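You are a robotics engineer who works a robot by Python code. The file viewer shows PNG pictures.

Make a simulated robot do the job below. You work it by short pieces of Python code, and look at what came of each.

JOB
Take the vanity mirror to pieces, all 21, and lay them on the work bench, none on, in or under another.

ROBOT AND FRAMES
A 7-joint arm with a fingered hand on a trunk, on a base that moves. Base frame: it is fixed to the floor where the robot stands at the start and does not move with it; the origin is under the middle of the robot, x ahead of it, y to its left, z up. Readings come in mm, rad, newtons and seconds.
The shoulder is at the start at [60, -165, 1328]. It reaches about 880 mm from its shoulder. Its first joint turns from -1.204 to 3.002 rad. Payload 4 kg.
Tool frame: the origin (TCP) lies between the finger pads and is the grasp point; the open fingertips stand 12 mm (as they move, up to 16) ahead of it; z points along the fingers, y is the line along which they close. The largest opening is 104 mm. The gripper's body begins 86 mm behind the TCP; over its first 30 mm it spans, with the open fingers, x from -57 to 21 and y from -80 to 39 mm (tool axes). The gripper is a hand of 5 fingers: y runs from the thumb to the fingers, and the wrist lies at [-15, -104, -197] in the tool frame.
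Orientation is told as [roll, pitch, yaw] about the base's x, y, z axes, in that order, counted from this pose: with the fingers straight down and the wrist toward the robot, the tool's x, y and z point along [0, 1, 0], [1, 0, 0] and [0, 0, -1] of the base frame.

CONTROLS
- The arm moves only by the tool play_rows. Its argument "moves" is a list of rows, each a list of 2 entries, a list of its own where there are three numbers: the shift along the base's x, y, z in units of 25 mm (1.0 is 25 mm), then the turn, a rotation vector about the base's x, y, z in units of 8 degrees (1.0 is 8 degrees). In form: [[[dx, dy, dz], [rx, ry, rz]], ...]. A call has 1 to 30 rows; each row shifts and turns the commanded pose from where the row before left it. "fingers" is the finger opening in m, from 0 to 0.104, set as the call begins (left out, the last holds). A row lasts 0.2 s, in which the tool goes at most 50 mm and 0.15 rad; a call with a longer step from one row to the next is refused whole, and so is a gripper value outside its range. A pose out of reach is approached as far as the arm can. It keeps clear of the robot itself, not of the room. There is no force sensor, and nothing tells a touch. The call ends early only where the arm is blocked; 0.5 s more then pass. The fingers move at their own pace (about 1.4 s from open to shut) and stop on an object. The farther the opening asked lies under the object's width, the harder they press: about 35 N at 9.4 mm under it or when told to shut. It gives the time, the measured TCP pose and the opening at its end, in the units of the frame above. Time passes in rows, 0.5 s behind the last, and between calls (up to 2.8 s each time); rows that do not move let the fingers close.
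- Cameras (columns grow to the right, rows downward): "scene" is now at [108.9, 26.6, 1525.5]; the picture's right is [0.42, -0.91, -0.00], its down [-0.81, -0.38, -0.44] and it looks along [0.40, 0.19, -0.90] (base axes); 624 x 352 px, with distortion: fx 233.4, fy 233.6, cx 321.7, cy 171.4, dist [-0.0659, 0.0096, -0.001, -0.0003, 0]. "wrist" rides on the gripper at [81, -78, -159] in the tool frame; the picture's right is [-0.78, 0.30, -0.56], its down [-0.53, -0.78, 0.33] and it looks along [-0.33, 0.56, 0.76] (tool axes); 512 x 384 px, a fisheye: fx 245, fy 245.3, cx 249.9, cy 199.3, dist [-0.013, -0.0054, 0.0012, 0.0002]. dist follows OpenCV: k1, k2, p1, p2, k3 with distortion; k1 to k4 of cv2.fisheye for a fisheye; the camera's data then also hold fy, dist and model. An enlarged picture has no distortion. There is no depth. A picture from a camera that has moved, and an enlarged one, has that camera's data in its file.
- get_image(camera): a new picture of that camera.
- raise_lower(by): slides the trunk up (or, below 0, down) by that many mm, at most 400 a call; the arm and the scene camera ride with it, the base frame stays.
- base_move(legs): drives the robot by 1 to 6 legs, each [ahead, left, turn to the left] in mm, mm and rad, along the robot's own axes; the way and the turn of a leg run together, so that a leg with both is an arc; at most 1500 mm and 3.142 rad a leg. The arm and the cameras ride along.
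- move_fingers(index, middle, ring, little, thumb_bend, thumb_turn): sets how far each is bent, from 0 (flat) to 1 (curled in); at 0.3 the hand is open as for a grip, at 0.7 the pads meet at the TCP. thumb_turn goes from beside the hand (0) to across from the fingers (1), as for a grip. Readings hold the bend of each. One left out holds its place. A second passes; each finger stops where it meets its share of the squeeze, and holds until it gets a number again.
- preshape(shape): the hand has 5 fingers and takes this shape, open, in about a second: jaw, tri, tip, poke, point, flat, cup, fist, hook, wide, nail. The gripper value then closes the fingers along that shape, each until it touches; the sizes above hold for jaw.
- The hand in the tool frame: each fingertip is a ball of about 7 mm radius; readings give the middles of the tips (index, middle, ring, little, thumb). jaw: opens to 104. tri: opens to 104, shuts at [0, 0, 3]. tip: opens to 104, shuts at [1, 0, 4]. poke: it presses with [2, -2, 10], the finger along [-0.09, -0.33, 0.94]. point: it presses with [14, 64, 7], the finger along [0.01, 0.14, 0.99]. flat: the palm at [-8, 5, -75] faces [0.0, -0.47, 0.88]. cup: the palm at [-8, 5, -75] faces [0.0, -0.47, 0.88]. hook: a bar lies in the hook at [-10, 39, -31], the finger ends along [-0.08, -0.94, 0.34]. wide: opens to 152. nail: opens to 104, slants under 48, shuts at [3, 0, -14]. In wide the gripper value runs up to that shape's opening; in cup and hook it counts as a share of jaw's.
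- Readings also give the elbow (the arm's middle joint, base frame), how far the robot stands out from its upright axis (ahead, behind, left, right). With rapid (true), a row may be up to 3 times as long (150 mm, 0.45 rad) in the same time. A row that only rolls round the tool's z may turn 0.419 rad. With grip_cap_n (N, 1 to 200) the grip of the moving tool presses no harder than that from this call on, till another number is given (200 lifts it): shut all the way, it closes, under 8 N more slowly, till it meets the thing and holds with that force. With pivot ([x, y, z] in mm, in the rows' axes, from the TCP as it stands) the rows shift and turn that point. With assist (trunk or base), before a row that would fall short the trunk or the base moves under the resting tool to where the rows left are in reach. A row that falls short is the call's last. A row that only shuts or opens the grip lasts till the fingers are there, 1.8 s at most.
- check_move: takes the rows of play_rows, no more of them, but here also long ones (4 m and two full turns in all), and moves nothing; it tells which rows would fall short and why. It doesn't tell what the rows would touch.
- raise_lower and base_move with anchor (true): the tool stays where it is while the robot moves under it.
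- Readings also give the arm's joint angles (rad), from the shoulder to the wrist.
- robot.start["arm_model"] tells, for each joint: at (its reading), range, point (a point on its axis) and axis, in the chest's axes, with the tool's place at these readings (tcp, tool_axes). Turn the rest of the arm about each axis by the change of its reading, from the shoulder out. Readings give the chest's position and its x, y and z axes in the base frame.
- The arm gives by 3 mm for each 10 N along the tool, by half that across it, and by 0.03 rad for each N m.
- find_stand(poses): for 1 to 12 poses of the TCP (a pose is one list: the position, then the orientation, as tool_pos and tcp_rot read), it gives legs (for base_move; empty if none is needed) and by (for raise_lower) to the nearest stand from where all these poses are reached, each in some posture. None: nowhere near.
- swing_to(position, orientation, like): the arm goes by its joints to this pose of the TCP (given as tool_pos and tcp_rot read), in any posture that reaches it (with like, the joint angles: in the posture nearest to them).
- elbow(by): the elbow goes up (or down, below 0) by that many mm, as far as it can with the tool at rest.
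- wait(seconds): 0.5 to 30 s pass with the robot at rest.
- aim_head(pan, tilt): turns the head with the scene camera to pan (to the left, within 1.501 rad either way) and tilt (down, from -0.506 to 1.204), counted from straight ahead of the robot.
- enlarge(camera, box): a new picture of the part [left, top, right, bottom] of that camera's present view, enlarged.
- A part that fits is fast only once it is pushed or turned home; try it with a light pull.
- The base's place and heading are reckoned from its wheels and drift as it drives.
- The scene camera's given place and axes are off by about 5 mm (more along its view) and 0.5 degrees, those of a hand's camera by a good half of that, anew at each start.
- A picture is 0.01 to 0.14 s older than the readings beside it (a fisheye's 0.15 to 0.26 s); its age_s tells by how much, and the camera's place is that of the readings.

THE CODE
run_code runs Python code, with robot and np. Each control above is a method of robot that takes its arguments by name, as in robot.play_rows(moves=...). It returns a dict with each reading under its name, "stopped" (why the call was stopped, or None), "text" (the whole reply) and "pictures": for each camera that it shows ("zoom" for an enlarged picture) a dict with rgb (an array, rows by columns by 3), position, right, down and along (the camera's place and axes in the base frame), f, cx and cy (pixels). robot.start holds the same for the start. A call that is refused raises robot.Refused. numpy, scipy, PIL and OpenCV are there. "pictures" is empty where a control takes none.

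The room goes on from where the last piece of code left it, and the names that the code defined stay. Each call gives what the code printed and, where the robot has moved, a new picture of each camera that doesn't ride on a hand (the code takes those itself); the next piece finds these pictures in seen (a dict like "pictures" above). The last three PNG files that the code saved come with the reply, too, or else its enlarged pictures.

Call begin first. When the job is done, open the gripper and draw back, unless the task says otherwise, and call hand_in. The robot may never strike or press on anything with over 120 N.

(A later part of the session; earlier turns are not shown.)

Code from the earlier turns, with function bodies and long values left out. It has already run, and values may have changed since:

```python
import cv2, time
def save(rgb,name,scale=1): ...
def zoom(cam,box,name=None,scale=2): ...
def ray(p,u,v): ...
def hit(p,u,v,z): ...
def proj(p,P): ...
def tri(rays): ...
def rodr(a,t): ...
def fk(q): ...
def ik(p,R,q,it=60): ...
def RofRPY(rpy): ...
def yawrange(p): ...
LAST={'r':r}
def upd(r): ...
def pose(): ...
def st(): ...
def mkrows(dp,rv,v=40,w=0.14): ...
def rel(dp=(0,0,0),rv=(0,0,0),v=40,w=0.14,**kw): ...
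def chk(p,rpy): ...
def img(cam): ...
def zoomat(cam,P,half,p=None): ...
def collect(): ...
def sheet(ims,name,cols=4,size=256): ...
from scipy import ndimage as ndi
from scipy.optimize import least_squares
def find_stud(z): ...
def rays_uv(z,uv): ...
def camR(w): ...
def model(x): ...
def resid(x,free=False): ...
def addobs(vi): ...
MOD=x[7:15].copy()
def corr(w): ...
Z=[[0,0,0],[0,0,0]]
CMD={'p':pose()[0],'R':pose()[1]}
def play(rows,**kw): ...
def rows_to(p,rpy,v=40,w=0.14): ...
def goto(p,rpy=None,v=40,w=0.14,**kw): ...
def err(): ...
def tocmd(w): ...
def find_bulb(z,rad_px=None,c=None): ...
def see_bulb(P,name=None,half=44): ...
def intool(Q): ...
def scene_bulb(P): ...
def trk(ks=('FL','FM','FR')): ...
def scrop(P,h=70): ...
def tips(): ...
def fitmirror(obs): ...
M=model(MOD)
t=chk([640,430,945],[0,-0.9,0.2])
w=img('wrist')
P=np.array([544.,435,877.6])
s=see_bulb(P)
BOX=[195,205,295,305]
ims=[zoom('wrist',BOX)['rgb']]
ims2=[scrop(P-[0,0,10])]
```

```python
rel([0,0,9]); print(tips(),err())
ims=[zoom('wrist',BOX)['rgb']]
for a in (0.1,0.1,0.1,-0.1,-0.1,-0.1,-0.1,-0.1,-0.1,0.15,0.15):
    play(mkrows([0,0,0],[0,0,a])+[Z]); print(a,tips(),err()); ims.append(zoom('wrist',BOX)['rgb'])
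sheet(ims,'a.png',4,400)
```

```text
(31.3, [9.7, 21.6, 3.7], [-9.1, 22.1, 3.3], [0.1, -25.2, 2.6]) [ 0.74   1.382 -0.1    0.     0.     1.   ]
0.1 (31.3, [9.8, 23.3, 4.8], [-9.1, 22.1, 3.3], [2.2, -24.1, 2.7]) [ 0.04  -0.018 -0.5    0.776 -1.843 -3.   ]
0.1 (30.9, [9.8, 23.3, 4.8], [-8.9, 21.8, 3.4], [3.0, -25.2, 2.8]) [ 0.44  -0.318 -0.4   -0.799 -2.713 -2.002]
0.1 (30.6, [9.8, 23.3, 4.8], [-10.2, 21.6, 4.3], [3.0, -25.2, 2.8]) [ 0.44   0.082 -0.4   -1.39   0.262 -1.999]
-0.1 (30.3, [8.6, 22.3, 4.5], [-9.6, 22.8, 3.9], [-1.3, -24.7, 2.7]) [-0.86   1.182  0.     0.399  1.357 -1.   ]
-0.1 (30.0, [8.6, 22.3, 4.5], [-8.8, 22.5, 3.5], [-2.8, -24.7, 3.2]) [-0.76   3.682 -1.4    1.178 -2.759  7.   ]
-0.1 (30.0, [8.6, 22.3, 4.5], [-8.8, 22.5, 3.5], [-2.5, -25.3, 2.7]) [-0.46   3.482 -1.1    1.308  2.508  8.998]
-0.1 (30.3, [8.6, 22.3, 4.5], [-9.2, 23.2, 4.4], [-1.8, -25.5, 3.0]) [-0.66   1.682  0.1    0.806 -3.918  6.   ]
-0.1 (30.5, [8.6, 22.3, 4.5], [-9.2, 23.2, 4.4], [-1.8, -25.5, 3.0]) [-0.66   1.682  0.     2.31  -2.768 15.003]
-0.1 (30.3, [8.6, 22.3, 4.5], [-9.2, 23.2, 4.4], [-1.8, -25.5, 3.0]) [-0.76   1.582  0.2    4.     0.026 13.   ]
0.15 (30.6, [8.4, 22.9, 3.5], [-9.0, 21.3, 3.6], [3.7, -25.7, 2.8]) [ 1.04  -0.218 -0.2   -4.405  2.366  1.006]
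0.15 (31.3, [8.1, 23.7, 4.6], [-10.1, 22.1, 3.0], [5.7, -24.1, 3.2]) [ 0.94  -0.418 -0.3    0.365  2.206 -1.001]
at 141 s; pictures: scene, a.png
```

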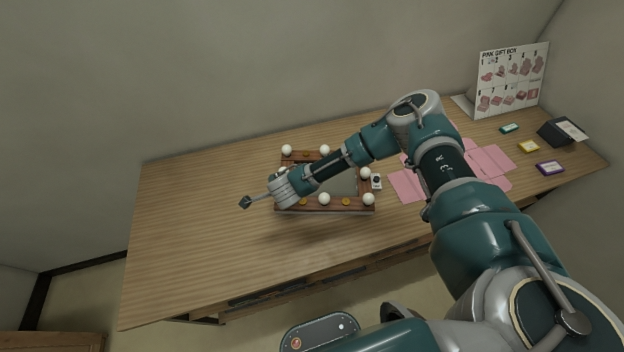

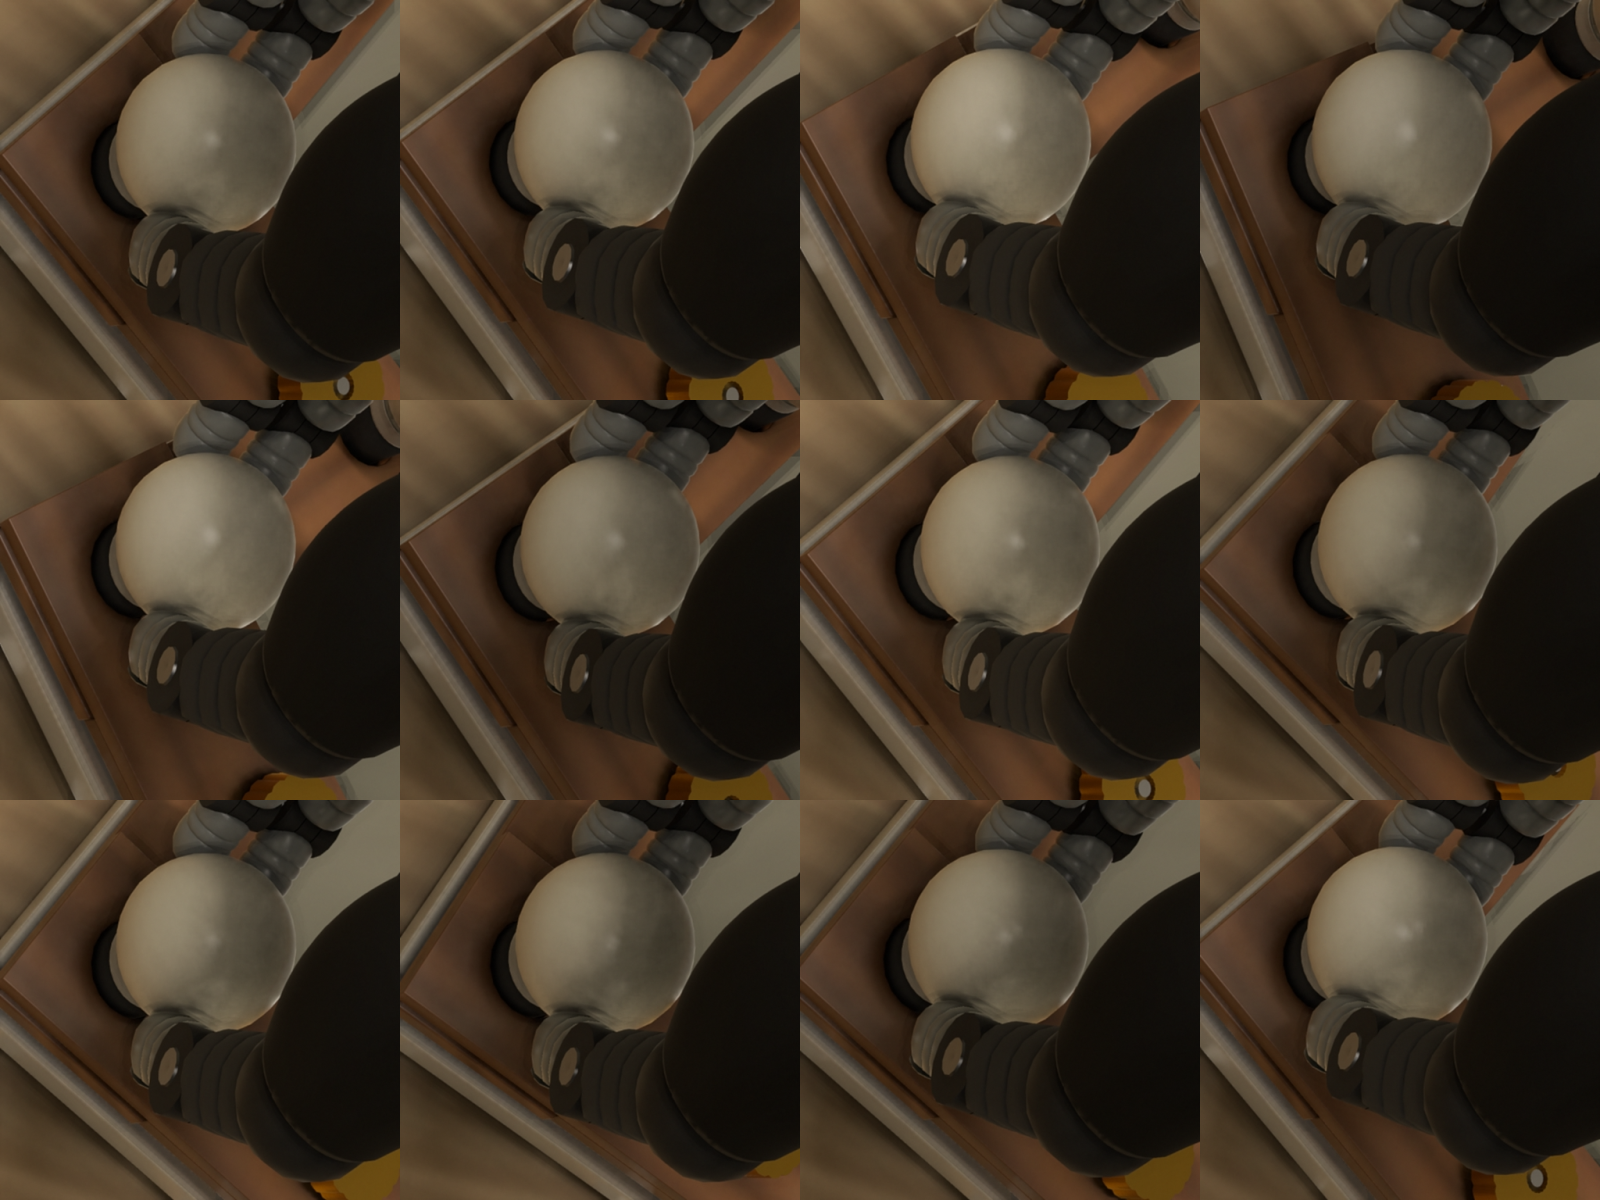

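```python
def facet(rgb,c=(262,183),r0=115,angs=np.radians(np.arange(-60,40,1.0))):
    f=cv2.GaussianBlur(rgb[...,2].astype(np.float32),(0,0),1.0); out=[]
    for a in angs:
        rr=np.arange(0.8*r0,1.2*r0,0.1); pr=ndi.map_coordinates(f,[c[1]+rr*np.sin(a),c[0]+rr*np.cos(a)],order=3); gr=np.gradient(ndi.gaussian_filter1d(pr,5)); j=gr.argmin(); out.append(rr[j])
    return np.array(out)
angs=np.radians(np.arange(125,250,1.0))
can=np.full((1200,1000,3),255,np.uint8)
for i,im in enumerate(ims):
    r_=facet(im,angs=angs); A=np.c_[np.ones_like(angs),np.cos(angs),np.sin(angs),np.cos(2*angs),np.sin(2*angs)]
    e=r_-A@least_squares(lambda c:A@c-r_,np.r_[115,0,0,0,0],loss='cauchy',f_scale=0.4).x
    pts=np.c_[np.arange(len(e))*8,50+i*95-np.clip(ndi.gaussian_filter1d(e,1),-1.2,1.2)*60].astype(np.int32); cv2.polylines(can,[pts],False,(0,0,0),2)
save(can,'a.png'); save(np.hstack([ims[0],ims[1]]),'b.png',1.5)
```

```text
at 141 s; pictures: a.png, b.png
```

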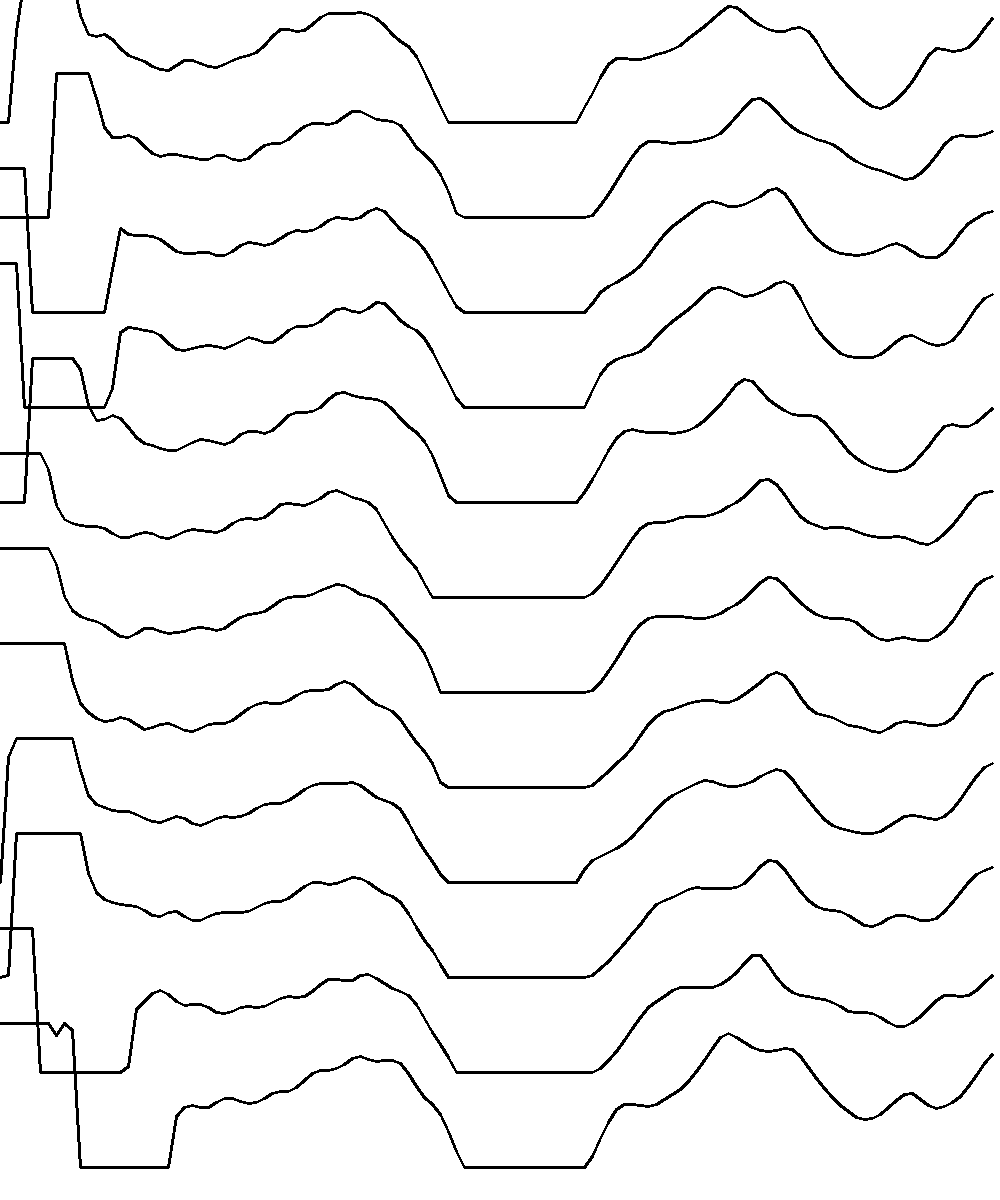

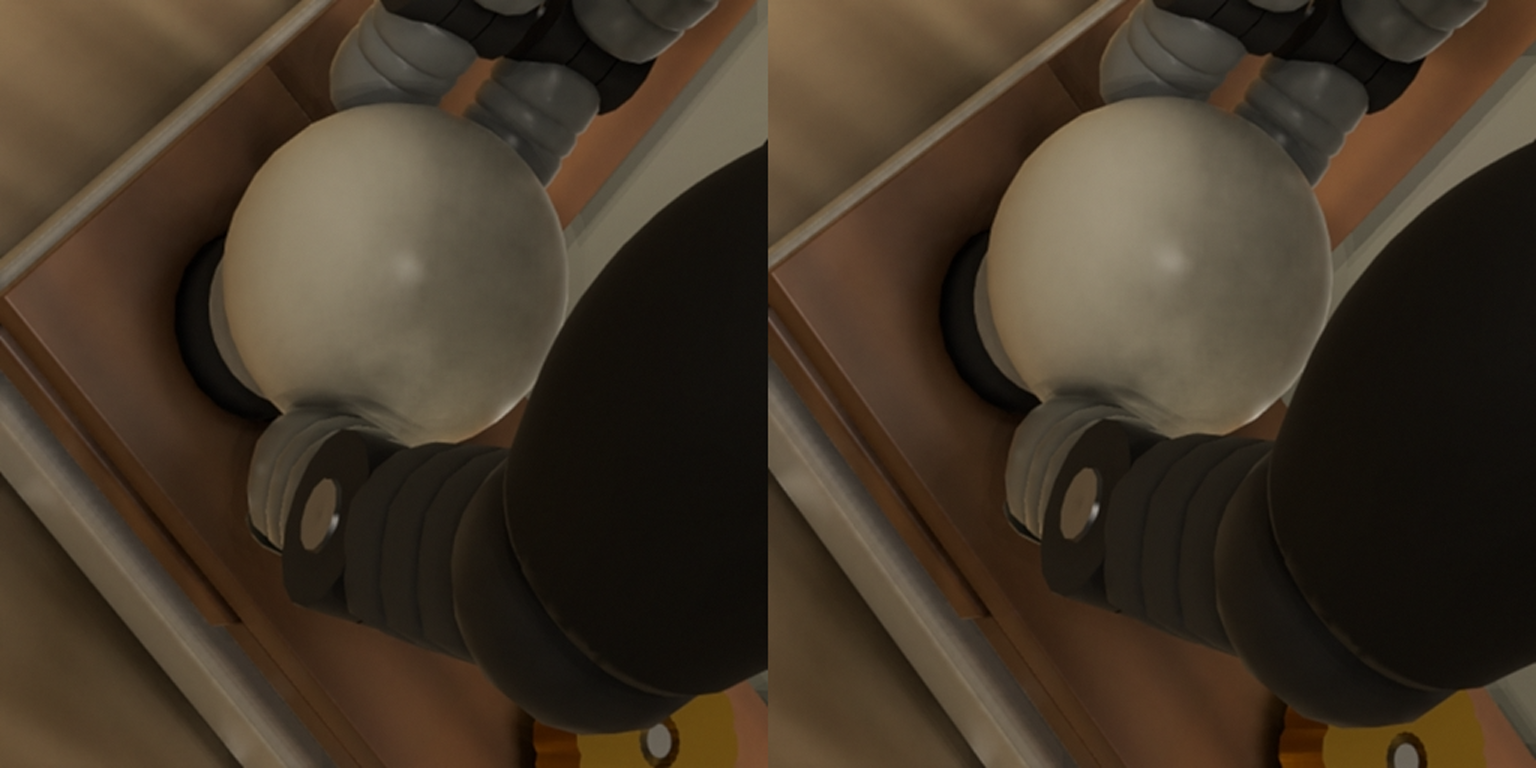

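```python
def facetplot(ims,name,a0=185,a1=262):
    angs=np.radians(np.arange(a0,a1,0.5)); can=np.full((len(ims)*80+60,1000,3),255,np.uint8)
    for i,im in enumerate(ims):
        r_=facet(im,angs=angs); A=np.c_[np.ones_like(angs),np.cos(angs),np.sin(angs)]
        e=r_-A@least_squares(lambda c:A@c-r_,np.r_[115,0,0],loss='cauchy',f_scale=0.4).x
        pts=np.c_[np.arange(len(e))*6,60+i*80-np.clip(ndi.gaussian_filter1d(e,1.5),-1.2,1.2)*50].astype(np.int32); cv2.polylines(can,[pts],False,(0,0,0),2)
    save(can,name)
def centre(P,dz=0,n=2):
    for i in range(n):
        s=see_bulb(P)
        if s is None or s[2]<70: print('bad sight',s); break
        d=intool(s[1])
        if np.hypot(d[0],d[1])<0.8: break
        P=np.r_[s[1][:2],P[2]]; goto([P[0],P[1],CMD['p'][2]])
    return P
play([Z],fingers=0.056); goto(CMD['p'],[0,0,0.0]); P=centre(P,n=3); print(P)
play([Z,Z,Z],fingers=0.0,grip_cap_n=28); print(tips(),err())
ims=[zoom('wrist',BOX)['rgb']]
for a in [0.1]*8:
    play(mkrows([0,0,0],[0,0,a])); print(a,tips(),err()); ims.append(zoom('wrist',BOX)['rgb'])
sheet(ims,'a.png',3,400); facetplot(ims,'b.png')
```

```text
[545.146 435.078 877.6  ]
(28.0, [10.2, 22.9, 4.1], [-8.6, 22.6, 3.8], [-0.2, -23.9, 2.7]) [ 1.354  0.022 -1.3    2.996  1.01   6.998]
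0.1 (28.3, [8.8, 24.1, 4.2], [-8.6, 22.6, 3.8], [1.8, -24.1, 3.2]) [ 1.054 -0.778 -0.4   -1.497  4.874  1.002]
0.1 (27.7, [8.8, 24.1, 4.2], [-8.6, 22.6, 3.8], [3.3, -24.2, 2.5]) [ 1.554 -1.278 -0.3   -2.749 -1.564 -9.001]
0.1 (27.6, [8.8, 24.1, 4.2], [-8.6, 22.6, 3.8], [3.3, -24.2, 2.5]) [ 0.854 -0.478  0.2    0.     0.    -7.   ]
0.1 (27.5, [8.8, 24.1, 4.2], [-8.6, 22.6, 3.8], [3.3, -24.2, 2.5]) [  1.154  -0.678   0.2    -4.078  -0.606 -14.998]
0.1 (27.5, [8.8, 24.1, 4.2], [-9.1, 21.3, 4.0], [3.3, -24.2, 2.5]) [  1.354  -1.778   0.4    -0.407  -1.354 -13.   ]
0.1 (27.5, [8.8, 24.1, 4.2], [-9.1, 21.3, 4.0], [3.3, -24.2, 2.5]) [  1.554  -1.278   0.4    -5.809  -3.906 -16.   ]
0.1 (27.4, [8.8, 24.1, 4.2], [-9.1, 21.3, 4.0], [1.8, -24.1, 2.7]) [  2.254  -0.878  -0.4    -5.388  -4.469 -15.   ]
0.1 (27.1, [8.3, 23.8, 5.2], [-9.3, 21.5, 4.3], [0.9, -24.0, 2.6]) [  2.054  -0.578  -0.3    -1.371  -5.667 -14.007]
at 153 s; pictures: scene, a.png, b.png
```

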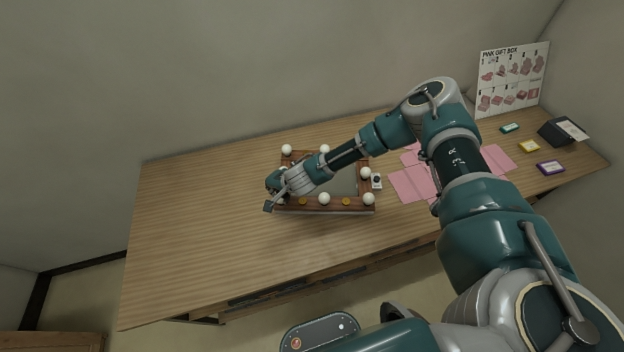

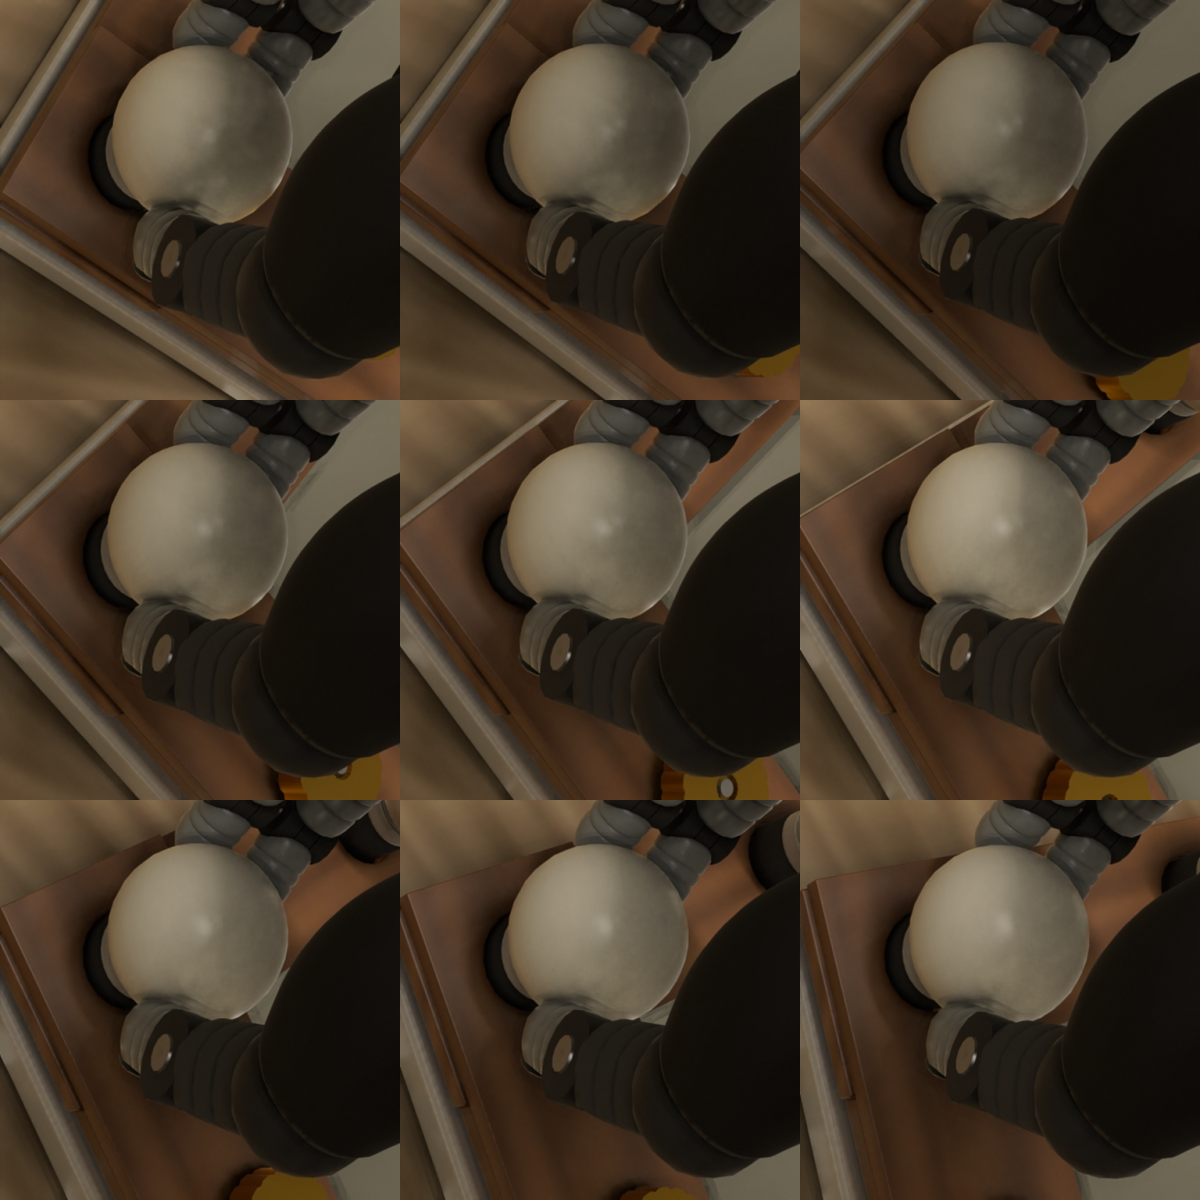

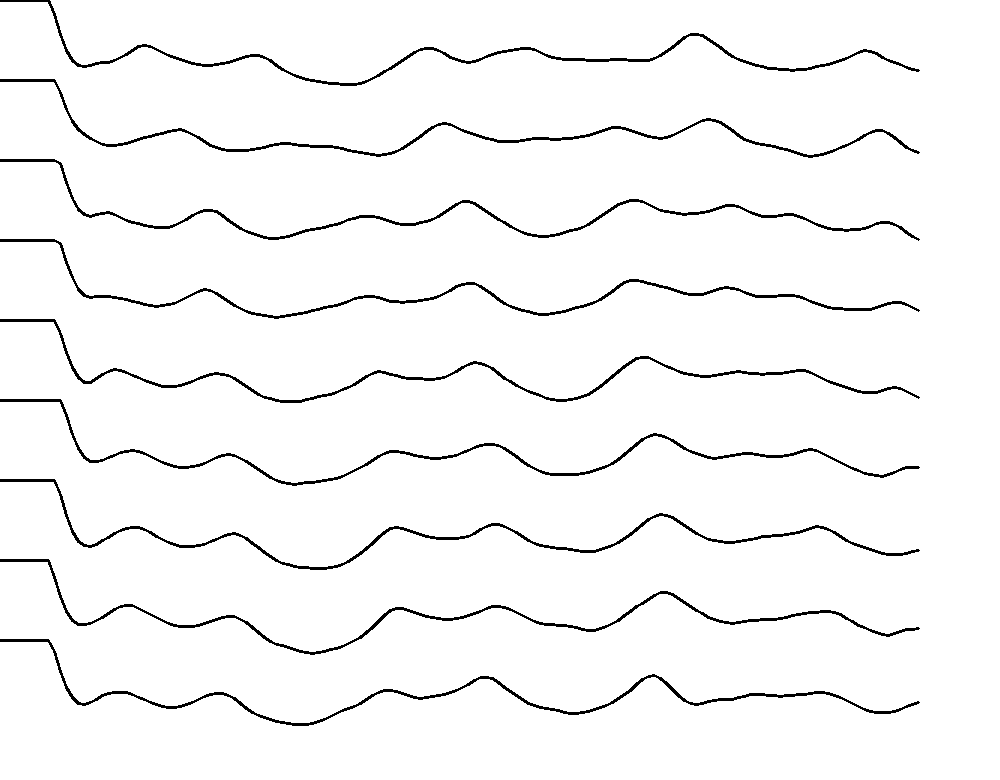

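```python
ims=[]
for a in [0.4]*5:
    rel([0,0,0.2],[0,0,a],w=0.2/1.5); print(a,tips(),err(),LAST['r']['joint angles']); ims.append(zoom('wrist',BOX)['rgb'])
rel([0,0,4]); print(tips(),err()); ims.append(zoom('wrist',BOX)['rgb'])
sheet(ims,'a.png',3,400); facetplot(ims,'b.png'); print(LAST['r']['text'])
```

```text
0.4 (27.1, [6.9, 24.4, 5.2], [-9.9, 21.5, 4.5], [1.9, -23.1, 3.5]) [  2.954   0.622  -0.     -2.421  -8.726 -21.004] [1.56, 0.421, -2.395, 1.599, 0.557, -0.202, 1.164]
0.4 (10.9, [7.6, 11.9, 2.8], [-8.6, 10.2, 3.3], [-9.2, 6.6, -6.2]) [-0.946  6.922  2.1    3.998  0.133  8.   ] [1.662, 0.295, -2.573, 1.464, 0.246, 0.234, 1.3]
0.4 (2.4, [8.5, 8.2, 4.9], [-7.1, 11.0, 5.6], [-4.9, 6.0, -3.8]) [-2.746  9.422  2.6    7.614  0.174 -3.01 ] [1.655, 0.267, -2.524, 1.319, -0.038, 0.585, 1.283]
0.4 (0.1, [7.6, 4.9, 3.6], [-7.1, 11.0, 5.6], [-5.4, 6.1, -4.4]) [-4.646  8.922  2.8    7.551  5.289  0.991] [1.513, 0.241, -2.33, 1.089, -0.372, 0.951, 1.183]
0.4 (0.1, [4.7, -10.9, -2.9], [-6.6, 9.6, 6.2], [-6.3, 6.8, -3.7]) [ 0.254 -0.778  2.4    6.455  6.191 -2.016] [1.415, 0.166, -2.169, 0.88, -0.628, 1.292, 0.972]
(0.1, [4.2, -8.6, -2.3], [-6.6, 9.6, 6.2], [-6.3, 6.8, -3.7]) [-1.546  1.922 -0.7    6.455  6.191 -2.016]
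time_s: 159.2
tool_pos: [543.6, 437.0, 881.9]
tcp_rot: [-0.004, -0.008, 2.798]
opening: 0.1
shape: tri
bend: [0.75, 0.66, 1.0, 1.0, 0.76, 1.0]
fingertips: [[4.2, -8.6, -2.3], [-6.6, 9.6, 6.2], [-25.6, -4.2, -66.4], [-36.3, -6.0, -70.0], [-6.3, 6.8, -3.7]]
joint angles: [1.407, 0.176, -2.131, 0.888, -0.667, 1.3, 0.993]
elbow: [465.0, 208.6, 1245.2]
joints allow a turn about the tool's z of: [1.396, -4.887]
trunk travel left (down, up): [-806.0, 104.0]
robot x, y, heading: [32.1, 316.6, 0.236]
stands out: [679.0, 240.0, 240.0, 291.0]
chest position: [40.2, 317.4, 1311.9]
chest axes: [[0.9719, 0.2354, -0.0034], [-0.2354, 0.9719, 0.0014], [0.0036, -0.0005, 1.0]]
head pan, tilt: [-0.3, 0.948]
at 159 s; pictures: scene, a.png, b.png
```

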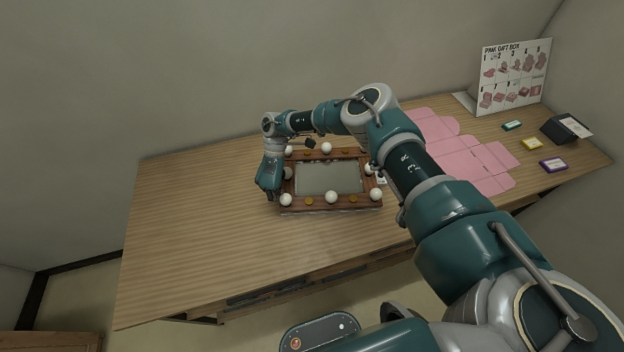

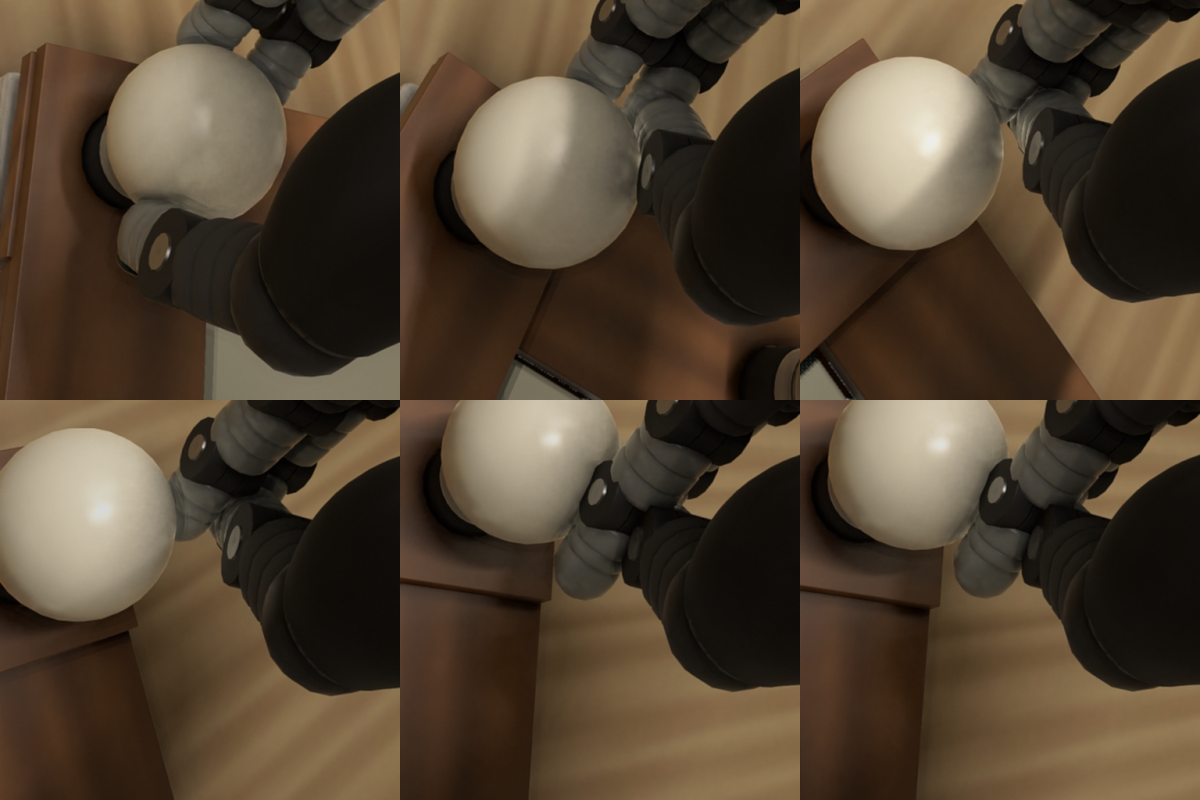

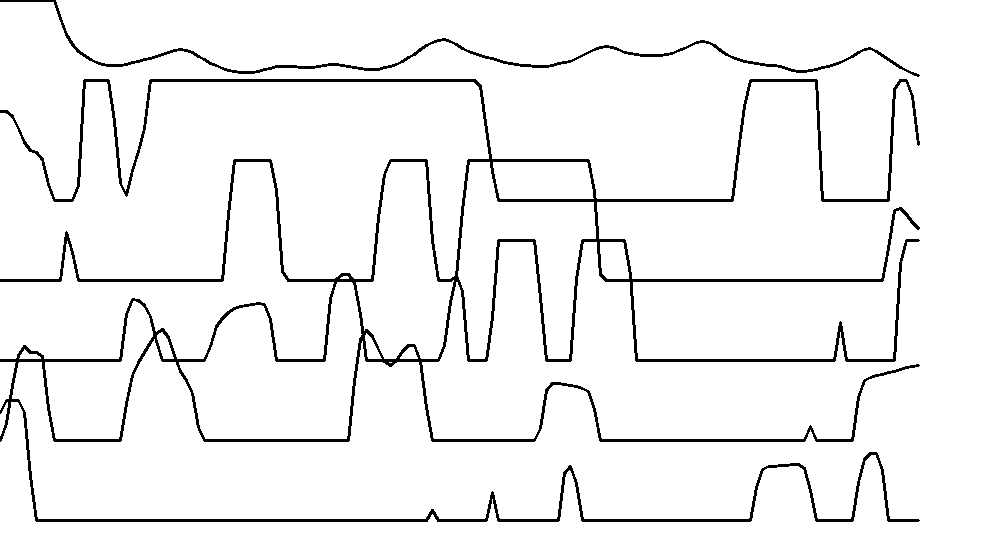

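```python
back=CMD['R']@np.array([-8,0,0.]); rel(back); rel([0,0,50],v=20); play([Z],fingers=0.06); goto([520,400,990],[0,0,1.4]); st()
def survey():
    w=img('wrist'); obs={}
    for k in M:
        if k in GONE or (M[k]-w['position'])@w['along']<60: continue
        try: z=zoomat('wrist',M[k],45,w)
        except robot.Refused: z=None
        if z is None: continue
        z=tocmd(corr(z)); 
        if k[0]=='n':
            s=find_stud(z)
            if s is not None: obs[k]=hit(z,*s,M[k][2])
    return obs,w
GONE=set()
obs,w=survey(); print(obs); save(w['rgb'],'a.png',2)
zoom('scene',[260,125,420,225],'b.png');
```

```text
t 165.1 pos [519.4, 401.5, 991.7] rot [0.001, -0.002, 1.401] open 62.4 q [1.963, 0.49, -2.58, 1.871, -0.997, 0.073, 2.709] elb [445.2, 93.2, 1427.2] chest [39.0, 316.3, 1327.5]
{'nFL': array([727.907, 337.222, 859.22 ]), 'nNL': array([522.763, 342.601, 859.22 ])}
at 165 s; pictures: scene, a.png, b.png
```

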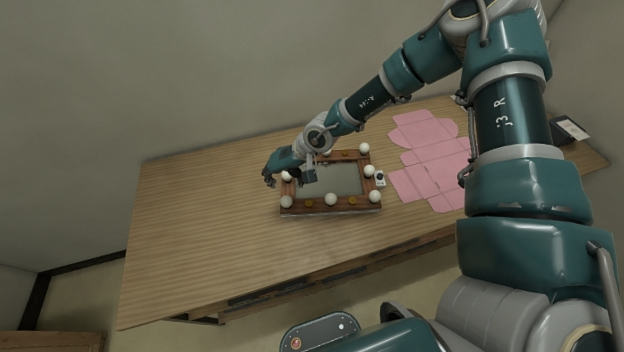

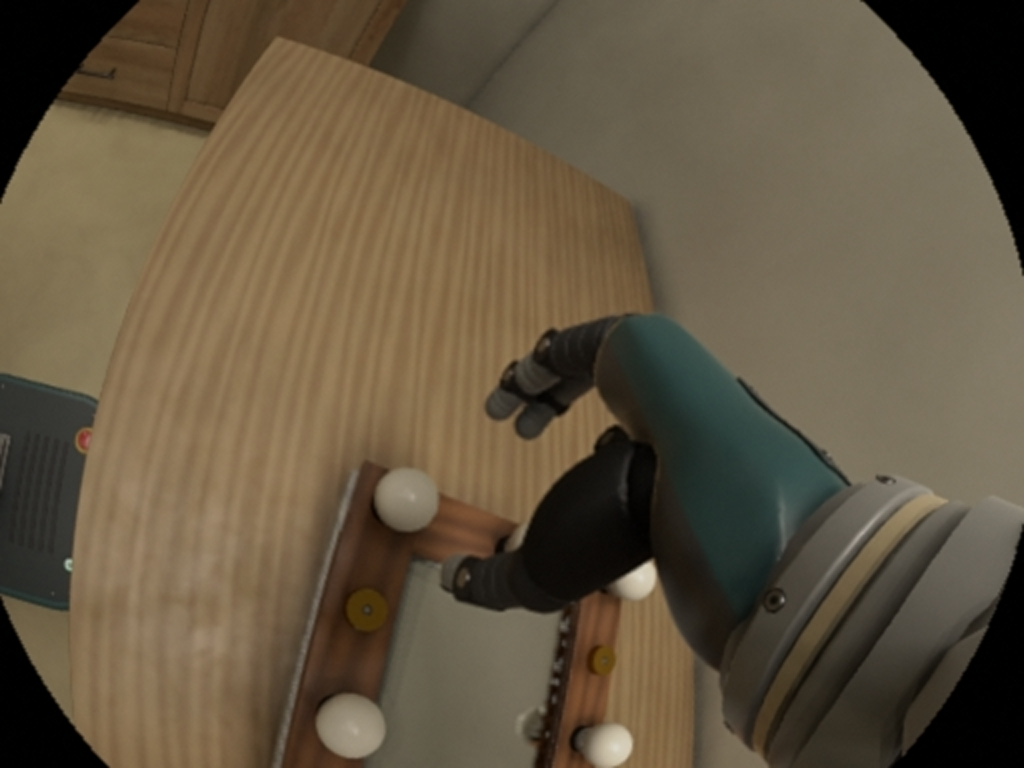

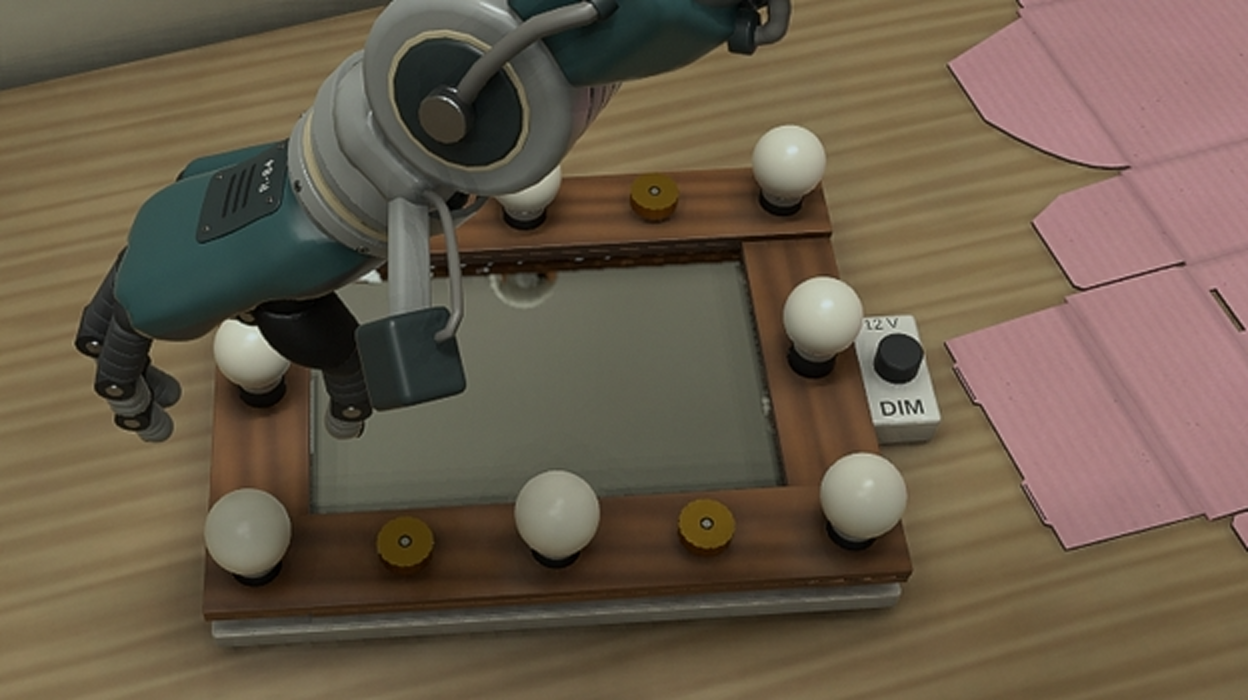

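```python
def swing(p,rpy,like):
    r=upd(robot.swing_to(position=[float(a) for a in p],orientation=[float(a) for a in rpy],like=[float(a) for a in like]))
    CMD['p']=np.array(p,float); CMD['R']=RofRPY(rpy); return r
goto([520,400,1040],[0,0,1.4])
swing([520,380,1040],[0,0,0.9],[0.55,0.45,-0.6,1.95,0.7,-1.55,0.1]); st(); print(err())
t,e=fitmirror(obs); print(t,e); MOD[:3]=t; M=model(MOD)
goto([560,330,1000],[0,0,0.9]); print(err()); obs,w=survey(); t,e=fitmirror(obs); print(obs,t,e); MOD[:3]=t; M=model(MOD)
goto([490,380,965],[0,-0.7,1.4]); st()
w=img('wrist'); ims=[]
for k in ('NL','ML'):
    z=zoomat('wrist',M[k]-[0,0,15],32,w)
    if z is not None: ims.append(z['rgb'])
sheet(ims,'b.png',2,700)
```

```text
t 170.1 pos [520.7, 379.6, 1040.5] rot [0.002, -0.003, 0.901] open 62.5 q [0.501, 0.518, -0.525, 2.103, 0.721, -1.52, 0.157] elb [326.0, 52.1, 1072.4] chest [38.0, 316.1, 1326.2]
[ 0.7   -0.4    0.5    3.593 -0.296  1.003]
[623.453 268.13   -0.026] [ 1.379 -0.036 -1.379  0.036]
[ 0.8    1.6    0.     3.593 -0.296  1.003]
{'nFR': array([731.728, 193.271, 859.22 ]), 'nNL': array([525.755, 339.459, 859.22 ])} [628.742 266.365  -0.013] [ 0.066 -0.047 -0.066  0.047]
t 172.8 pos [490.3, 380.3, 966.1] rot [0.005, -0.702, 1.396] open 62.5 q [0.021, 0.581, -0.281, 1.827, 1.752, -0.843, -1.244] elb [195.6, 1.3, 1039.1] chest [37.6, 314.9, 1326.4]
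at 173 s; pictures: scene, b.png
```

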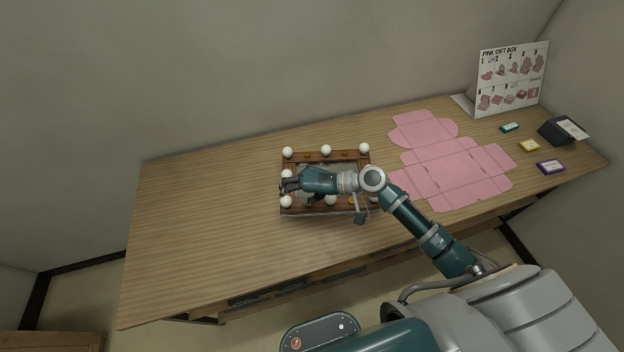

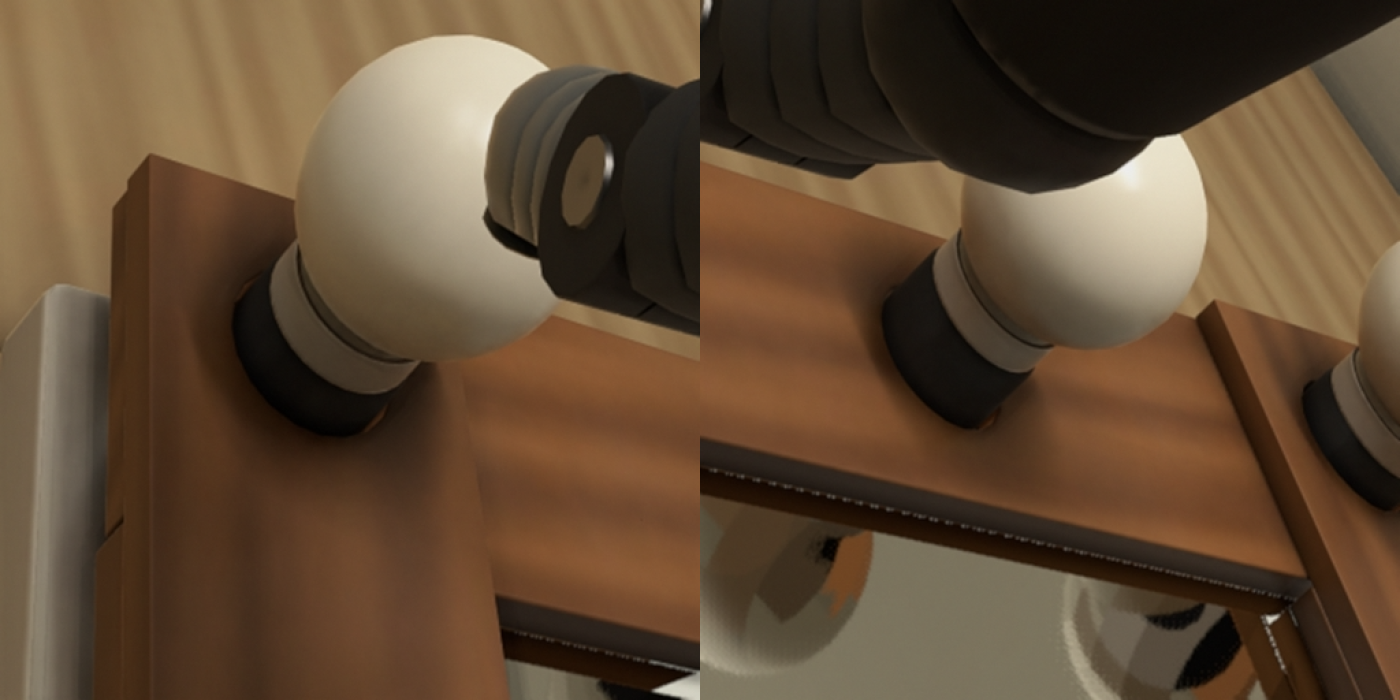

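```python
P=M['NL'].copy(); goto([510,400,975],[0,0,1.2]); goto(P+[0,0,40],[0,0,1.2],fingers=0.06); s=see_bulb(P); print(s)
P[:2]=s[1][:2]; goto(P+[0,0,-3],None,v=12); P=centre(P,n=3); print(P,err())
play([Z,Z,Z,Z],fingers=0.0,grip_cap_n=18); print(tips(),err())
def both(P): return zoom('wrist',BOX)['rgb'],scrop(P-[0,0,20],90)
ims=[both(P)]
for i in range(4):
    rel([0,0,3]); print(tips(),err()); ims.append(both(P))
    if tips()[0]<26: break
sheet([a for a,b in ims]+[b for a,b in ims],'a.png',len(ims),340)
```

```text
(array([527.081, 416.356, 877.583]), array([528.422, 416.993, 875.017]), 165)
[527.251 415.565 877.583] [ 0.649 -0.965  0.417  0.932 -0.363 -1.   ]
(31.4, [8.8, 23.0, 4.3], [-9.2, 24.6, 3.6], [0.6, -22.2, 3.5]) [-0.651 -1.065 -0.583  1.295  0.569 -0.999]
(30.7, [8.8, 23.0, 4.3], [-9.2, 24.6, 3.6], [0.6, -22.2, 3.5]) [-0.151 -1.065 -3.183 -0.569  1.295 -1.   ]
(30.7, [8.8, 23.0, 4.3], [-9.2, 24.6, 3.6], [0.6, -22.2, 3.5]) [ 0.549 -0.465  1.017  2.796 -1.088 -1.   ]
(30.7, [8.8, 23.0, 4.3], [-9.2, 24.6, 3.6], [0.6, -22.2, 3.5]) [ 1.049 -0.465  0.217  0.932 -0.363 -1.   ]
(30.6, [8.1, 24.6, 3.7], [-10.0, 25.7, 4.1], [0.6, -22.2, 3.5]) [ 1.449 -0.665  0.517  0.932 -0.363 -1.   ]
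at 183 s; pictures: scene, a.png
```

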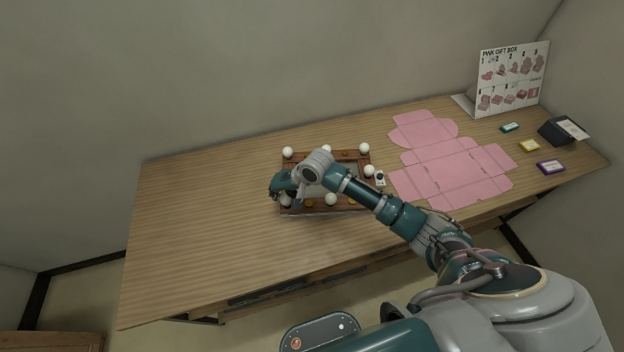

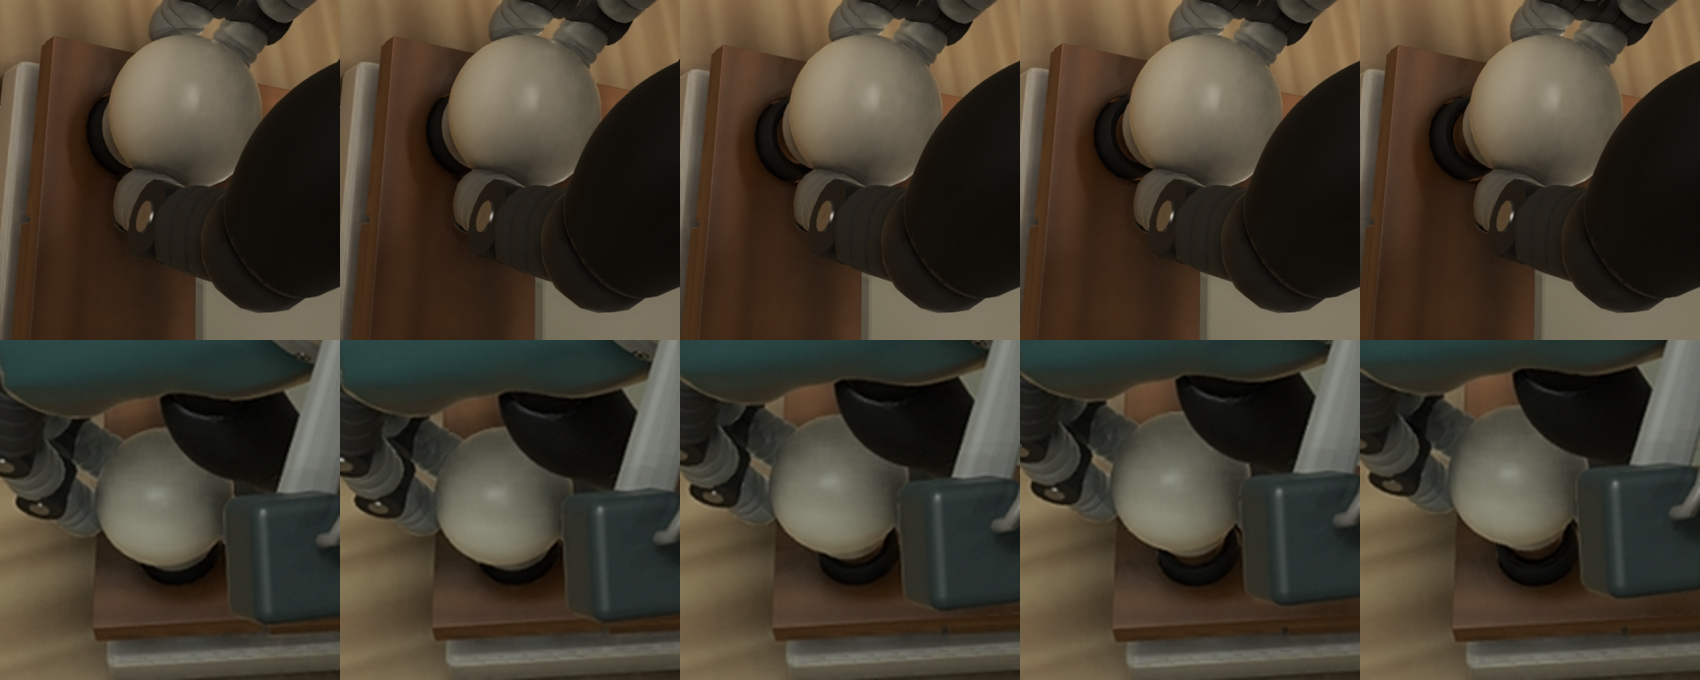

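```python
rel([0,0,24],v=8); print(tips(),err()); rel([0,0,30],v=20)
goto([470,480,950],[0,0,1.6]); print(tips(),err())
a=scrop(pose()[0]-[0,0,20],110); b=scrop(M['NL']-[0,0,30],90); c=zoom('wrist',BOX)['rgb']
w=img('wrist'); d=zoomat('wrist',M['NL']-[0,0,30],32,w)['rgb']
sheet([a,b,c,d],'a.png',2,600)
```

```text
(30.7, [8.1, 24.6, 3.7], [-9.0, 25.2, 3.9], [-0.6, -22.6, 3.1]) [-1.151 -0.765  1.917  0.    -0.    -2.   ]
(30.7, [8.1, 24.6, 3.7], [-7.7, 25.2, 3.1], [-0.6, -22.6, 3.1]) [-0.4   0.5   1.3   1.    0.03  2.  ]
at 186 s; pictures: scene, a.png
```

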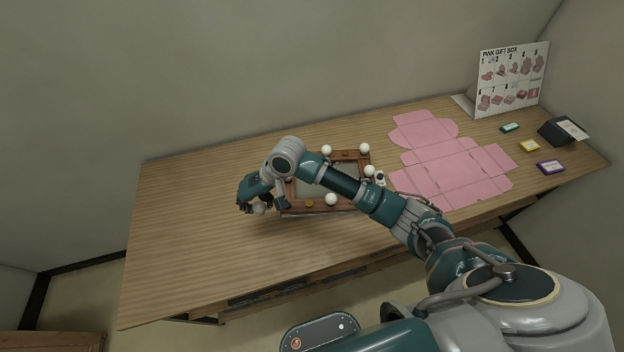

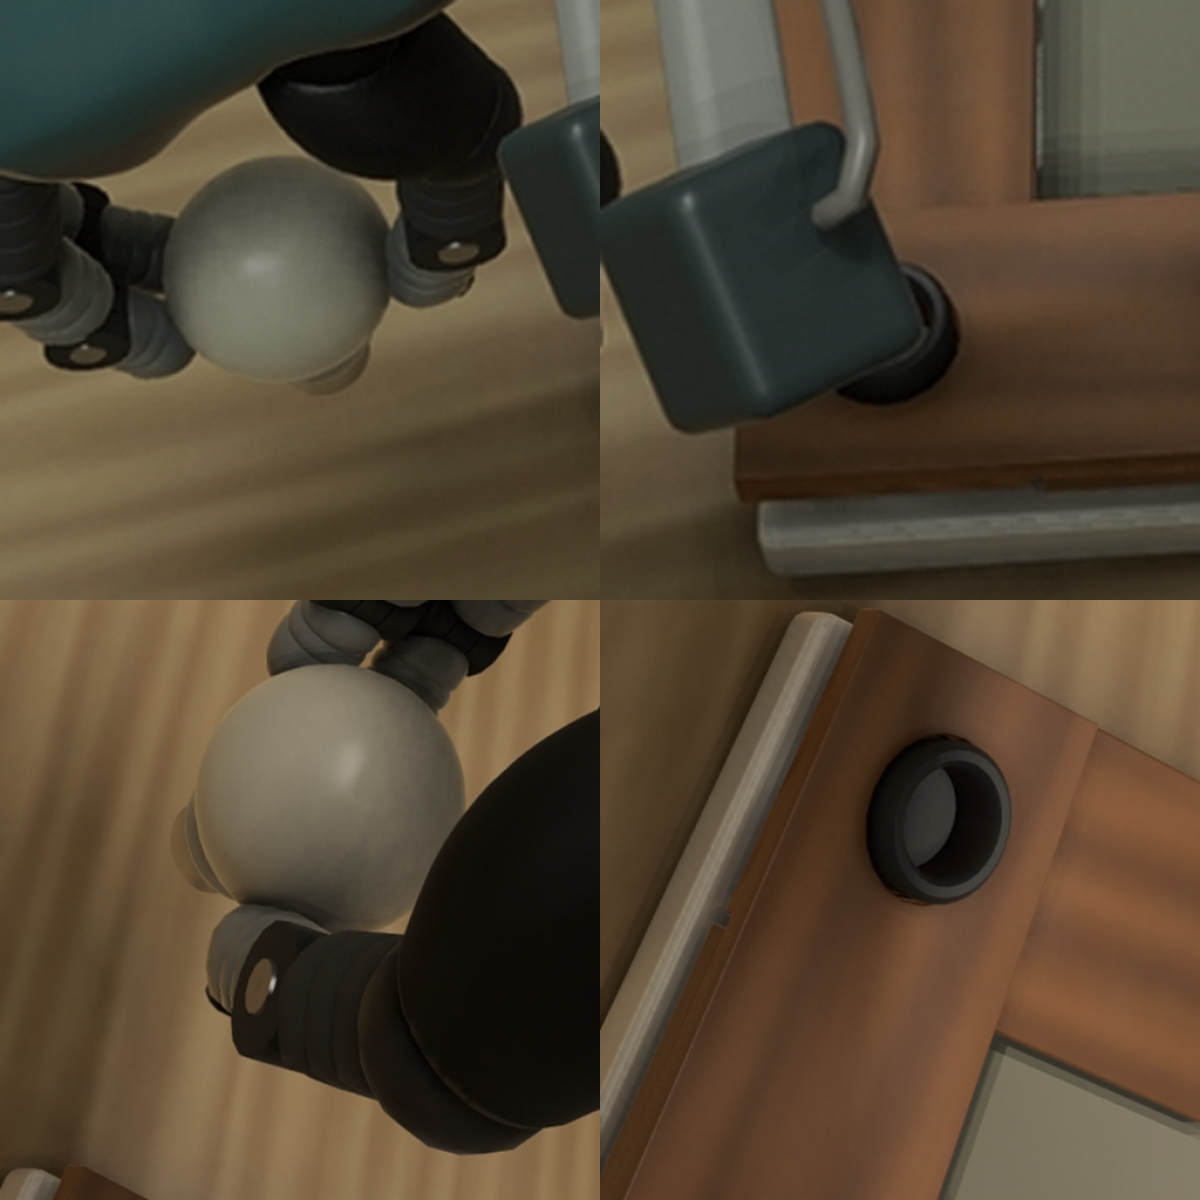

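```python
GONE.add('NL')
s=see_bulb(CMD['p']); print(intool(s[1]),s[2])
print(chk([450,500,990],[0.7,-0.3,1.6]).split('\n')[0])
goto([450,500,990],[0.7,-0.3,1.6]); st()
zb=zoomat('scene',pose()[0]+pose()[1][:,2]*15,52); save(zb['rgb'],'a.png',2)
for t in (0,20,30,40,50): print(t,proj(zb,pose()[0]+pose()[1][:,2]*t)[0]*2)
print(zb['f']*2/((pose()[0]-zb['position'])@zb['along']))
```

```text
[-0.697 -0.086 -2.118] 78
every row is in reach
t 187.8 pos [451.0, 500.0, 990.5] rot [0.698, -0.302, 1.602] open 30.6 q [0.62, 0.237, -0.613, 1.311, 1.658, -1.525, -0.653] elb [349.2, 153.9, 1066.2] chest [39.4, 317.5, 1327.4]
0 [641.604 281.322]
20 [632.81  364.028]
30 [628.458 404.951]
40 [624.137 445.591]
50 [619.845 485.952]
4.471862707991782
at 188 s; pictures: scene, a.png
```

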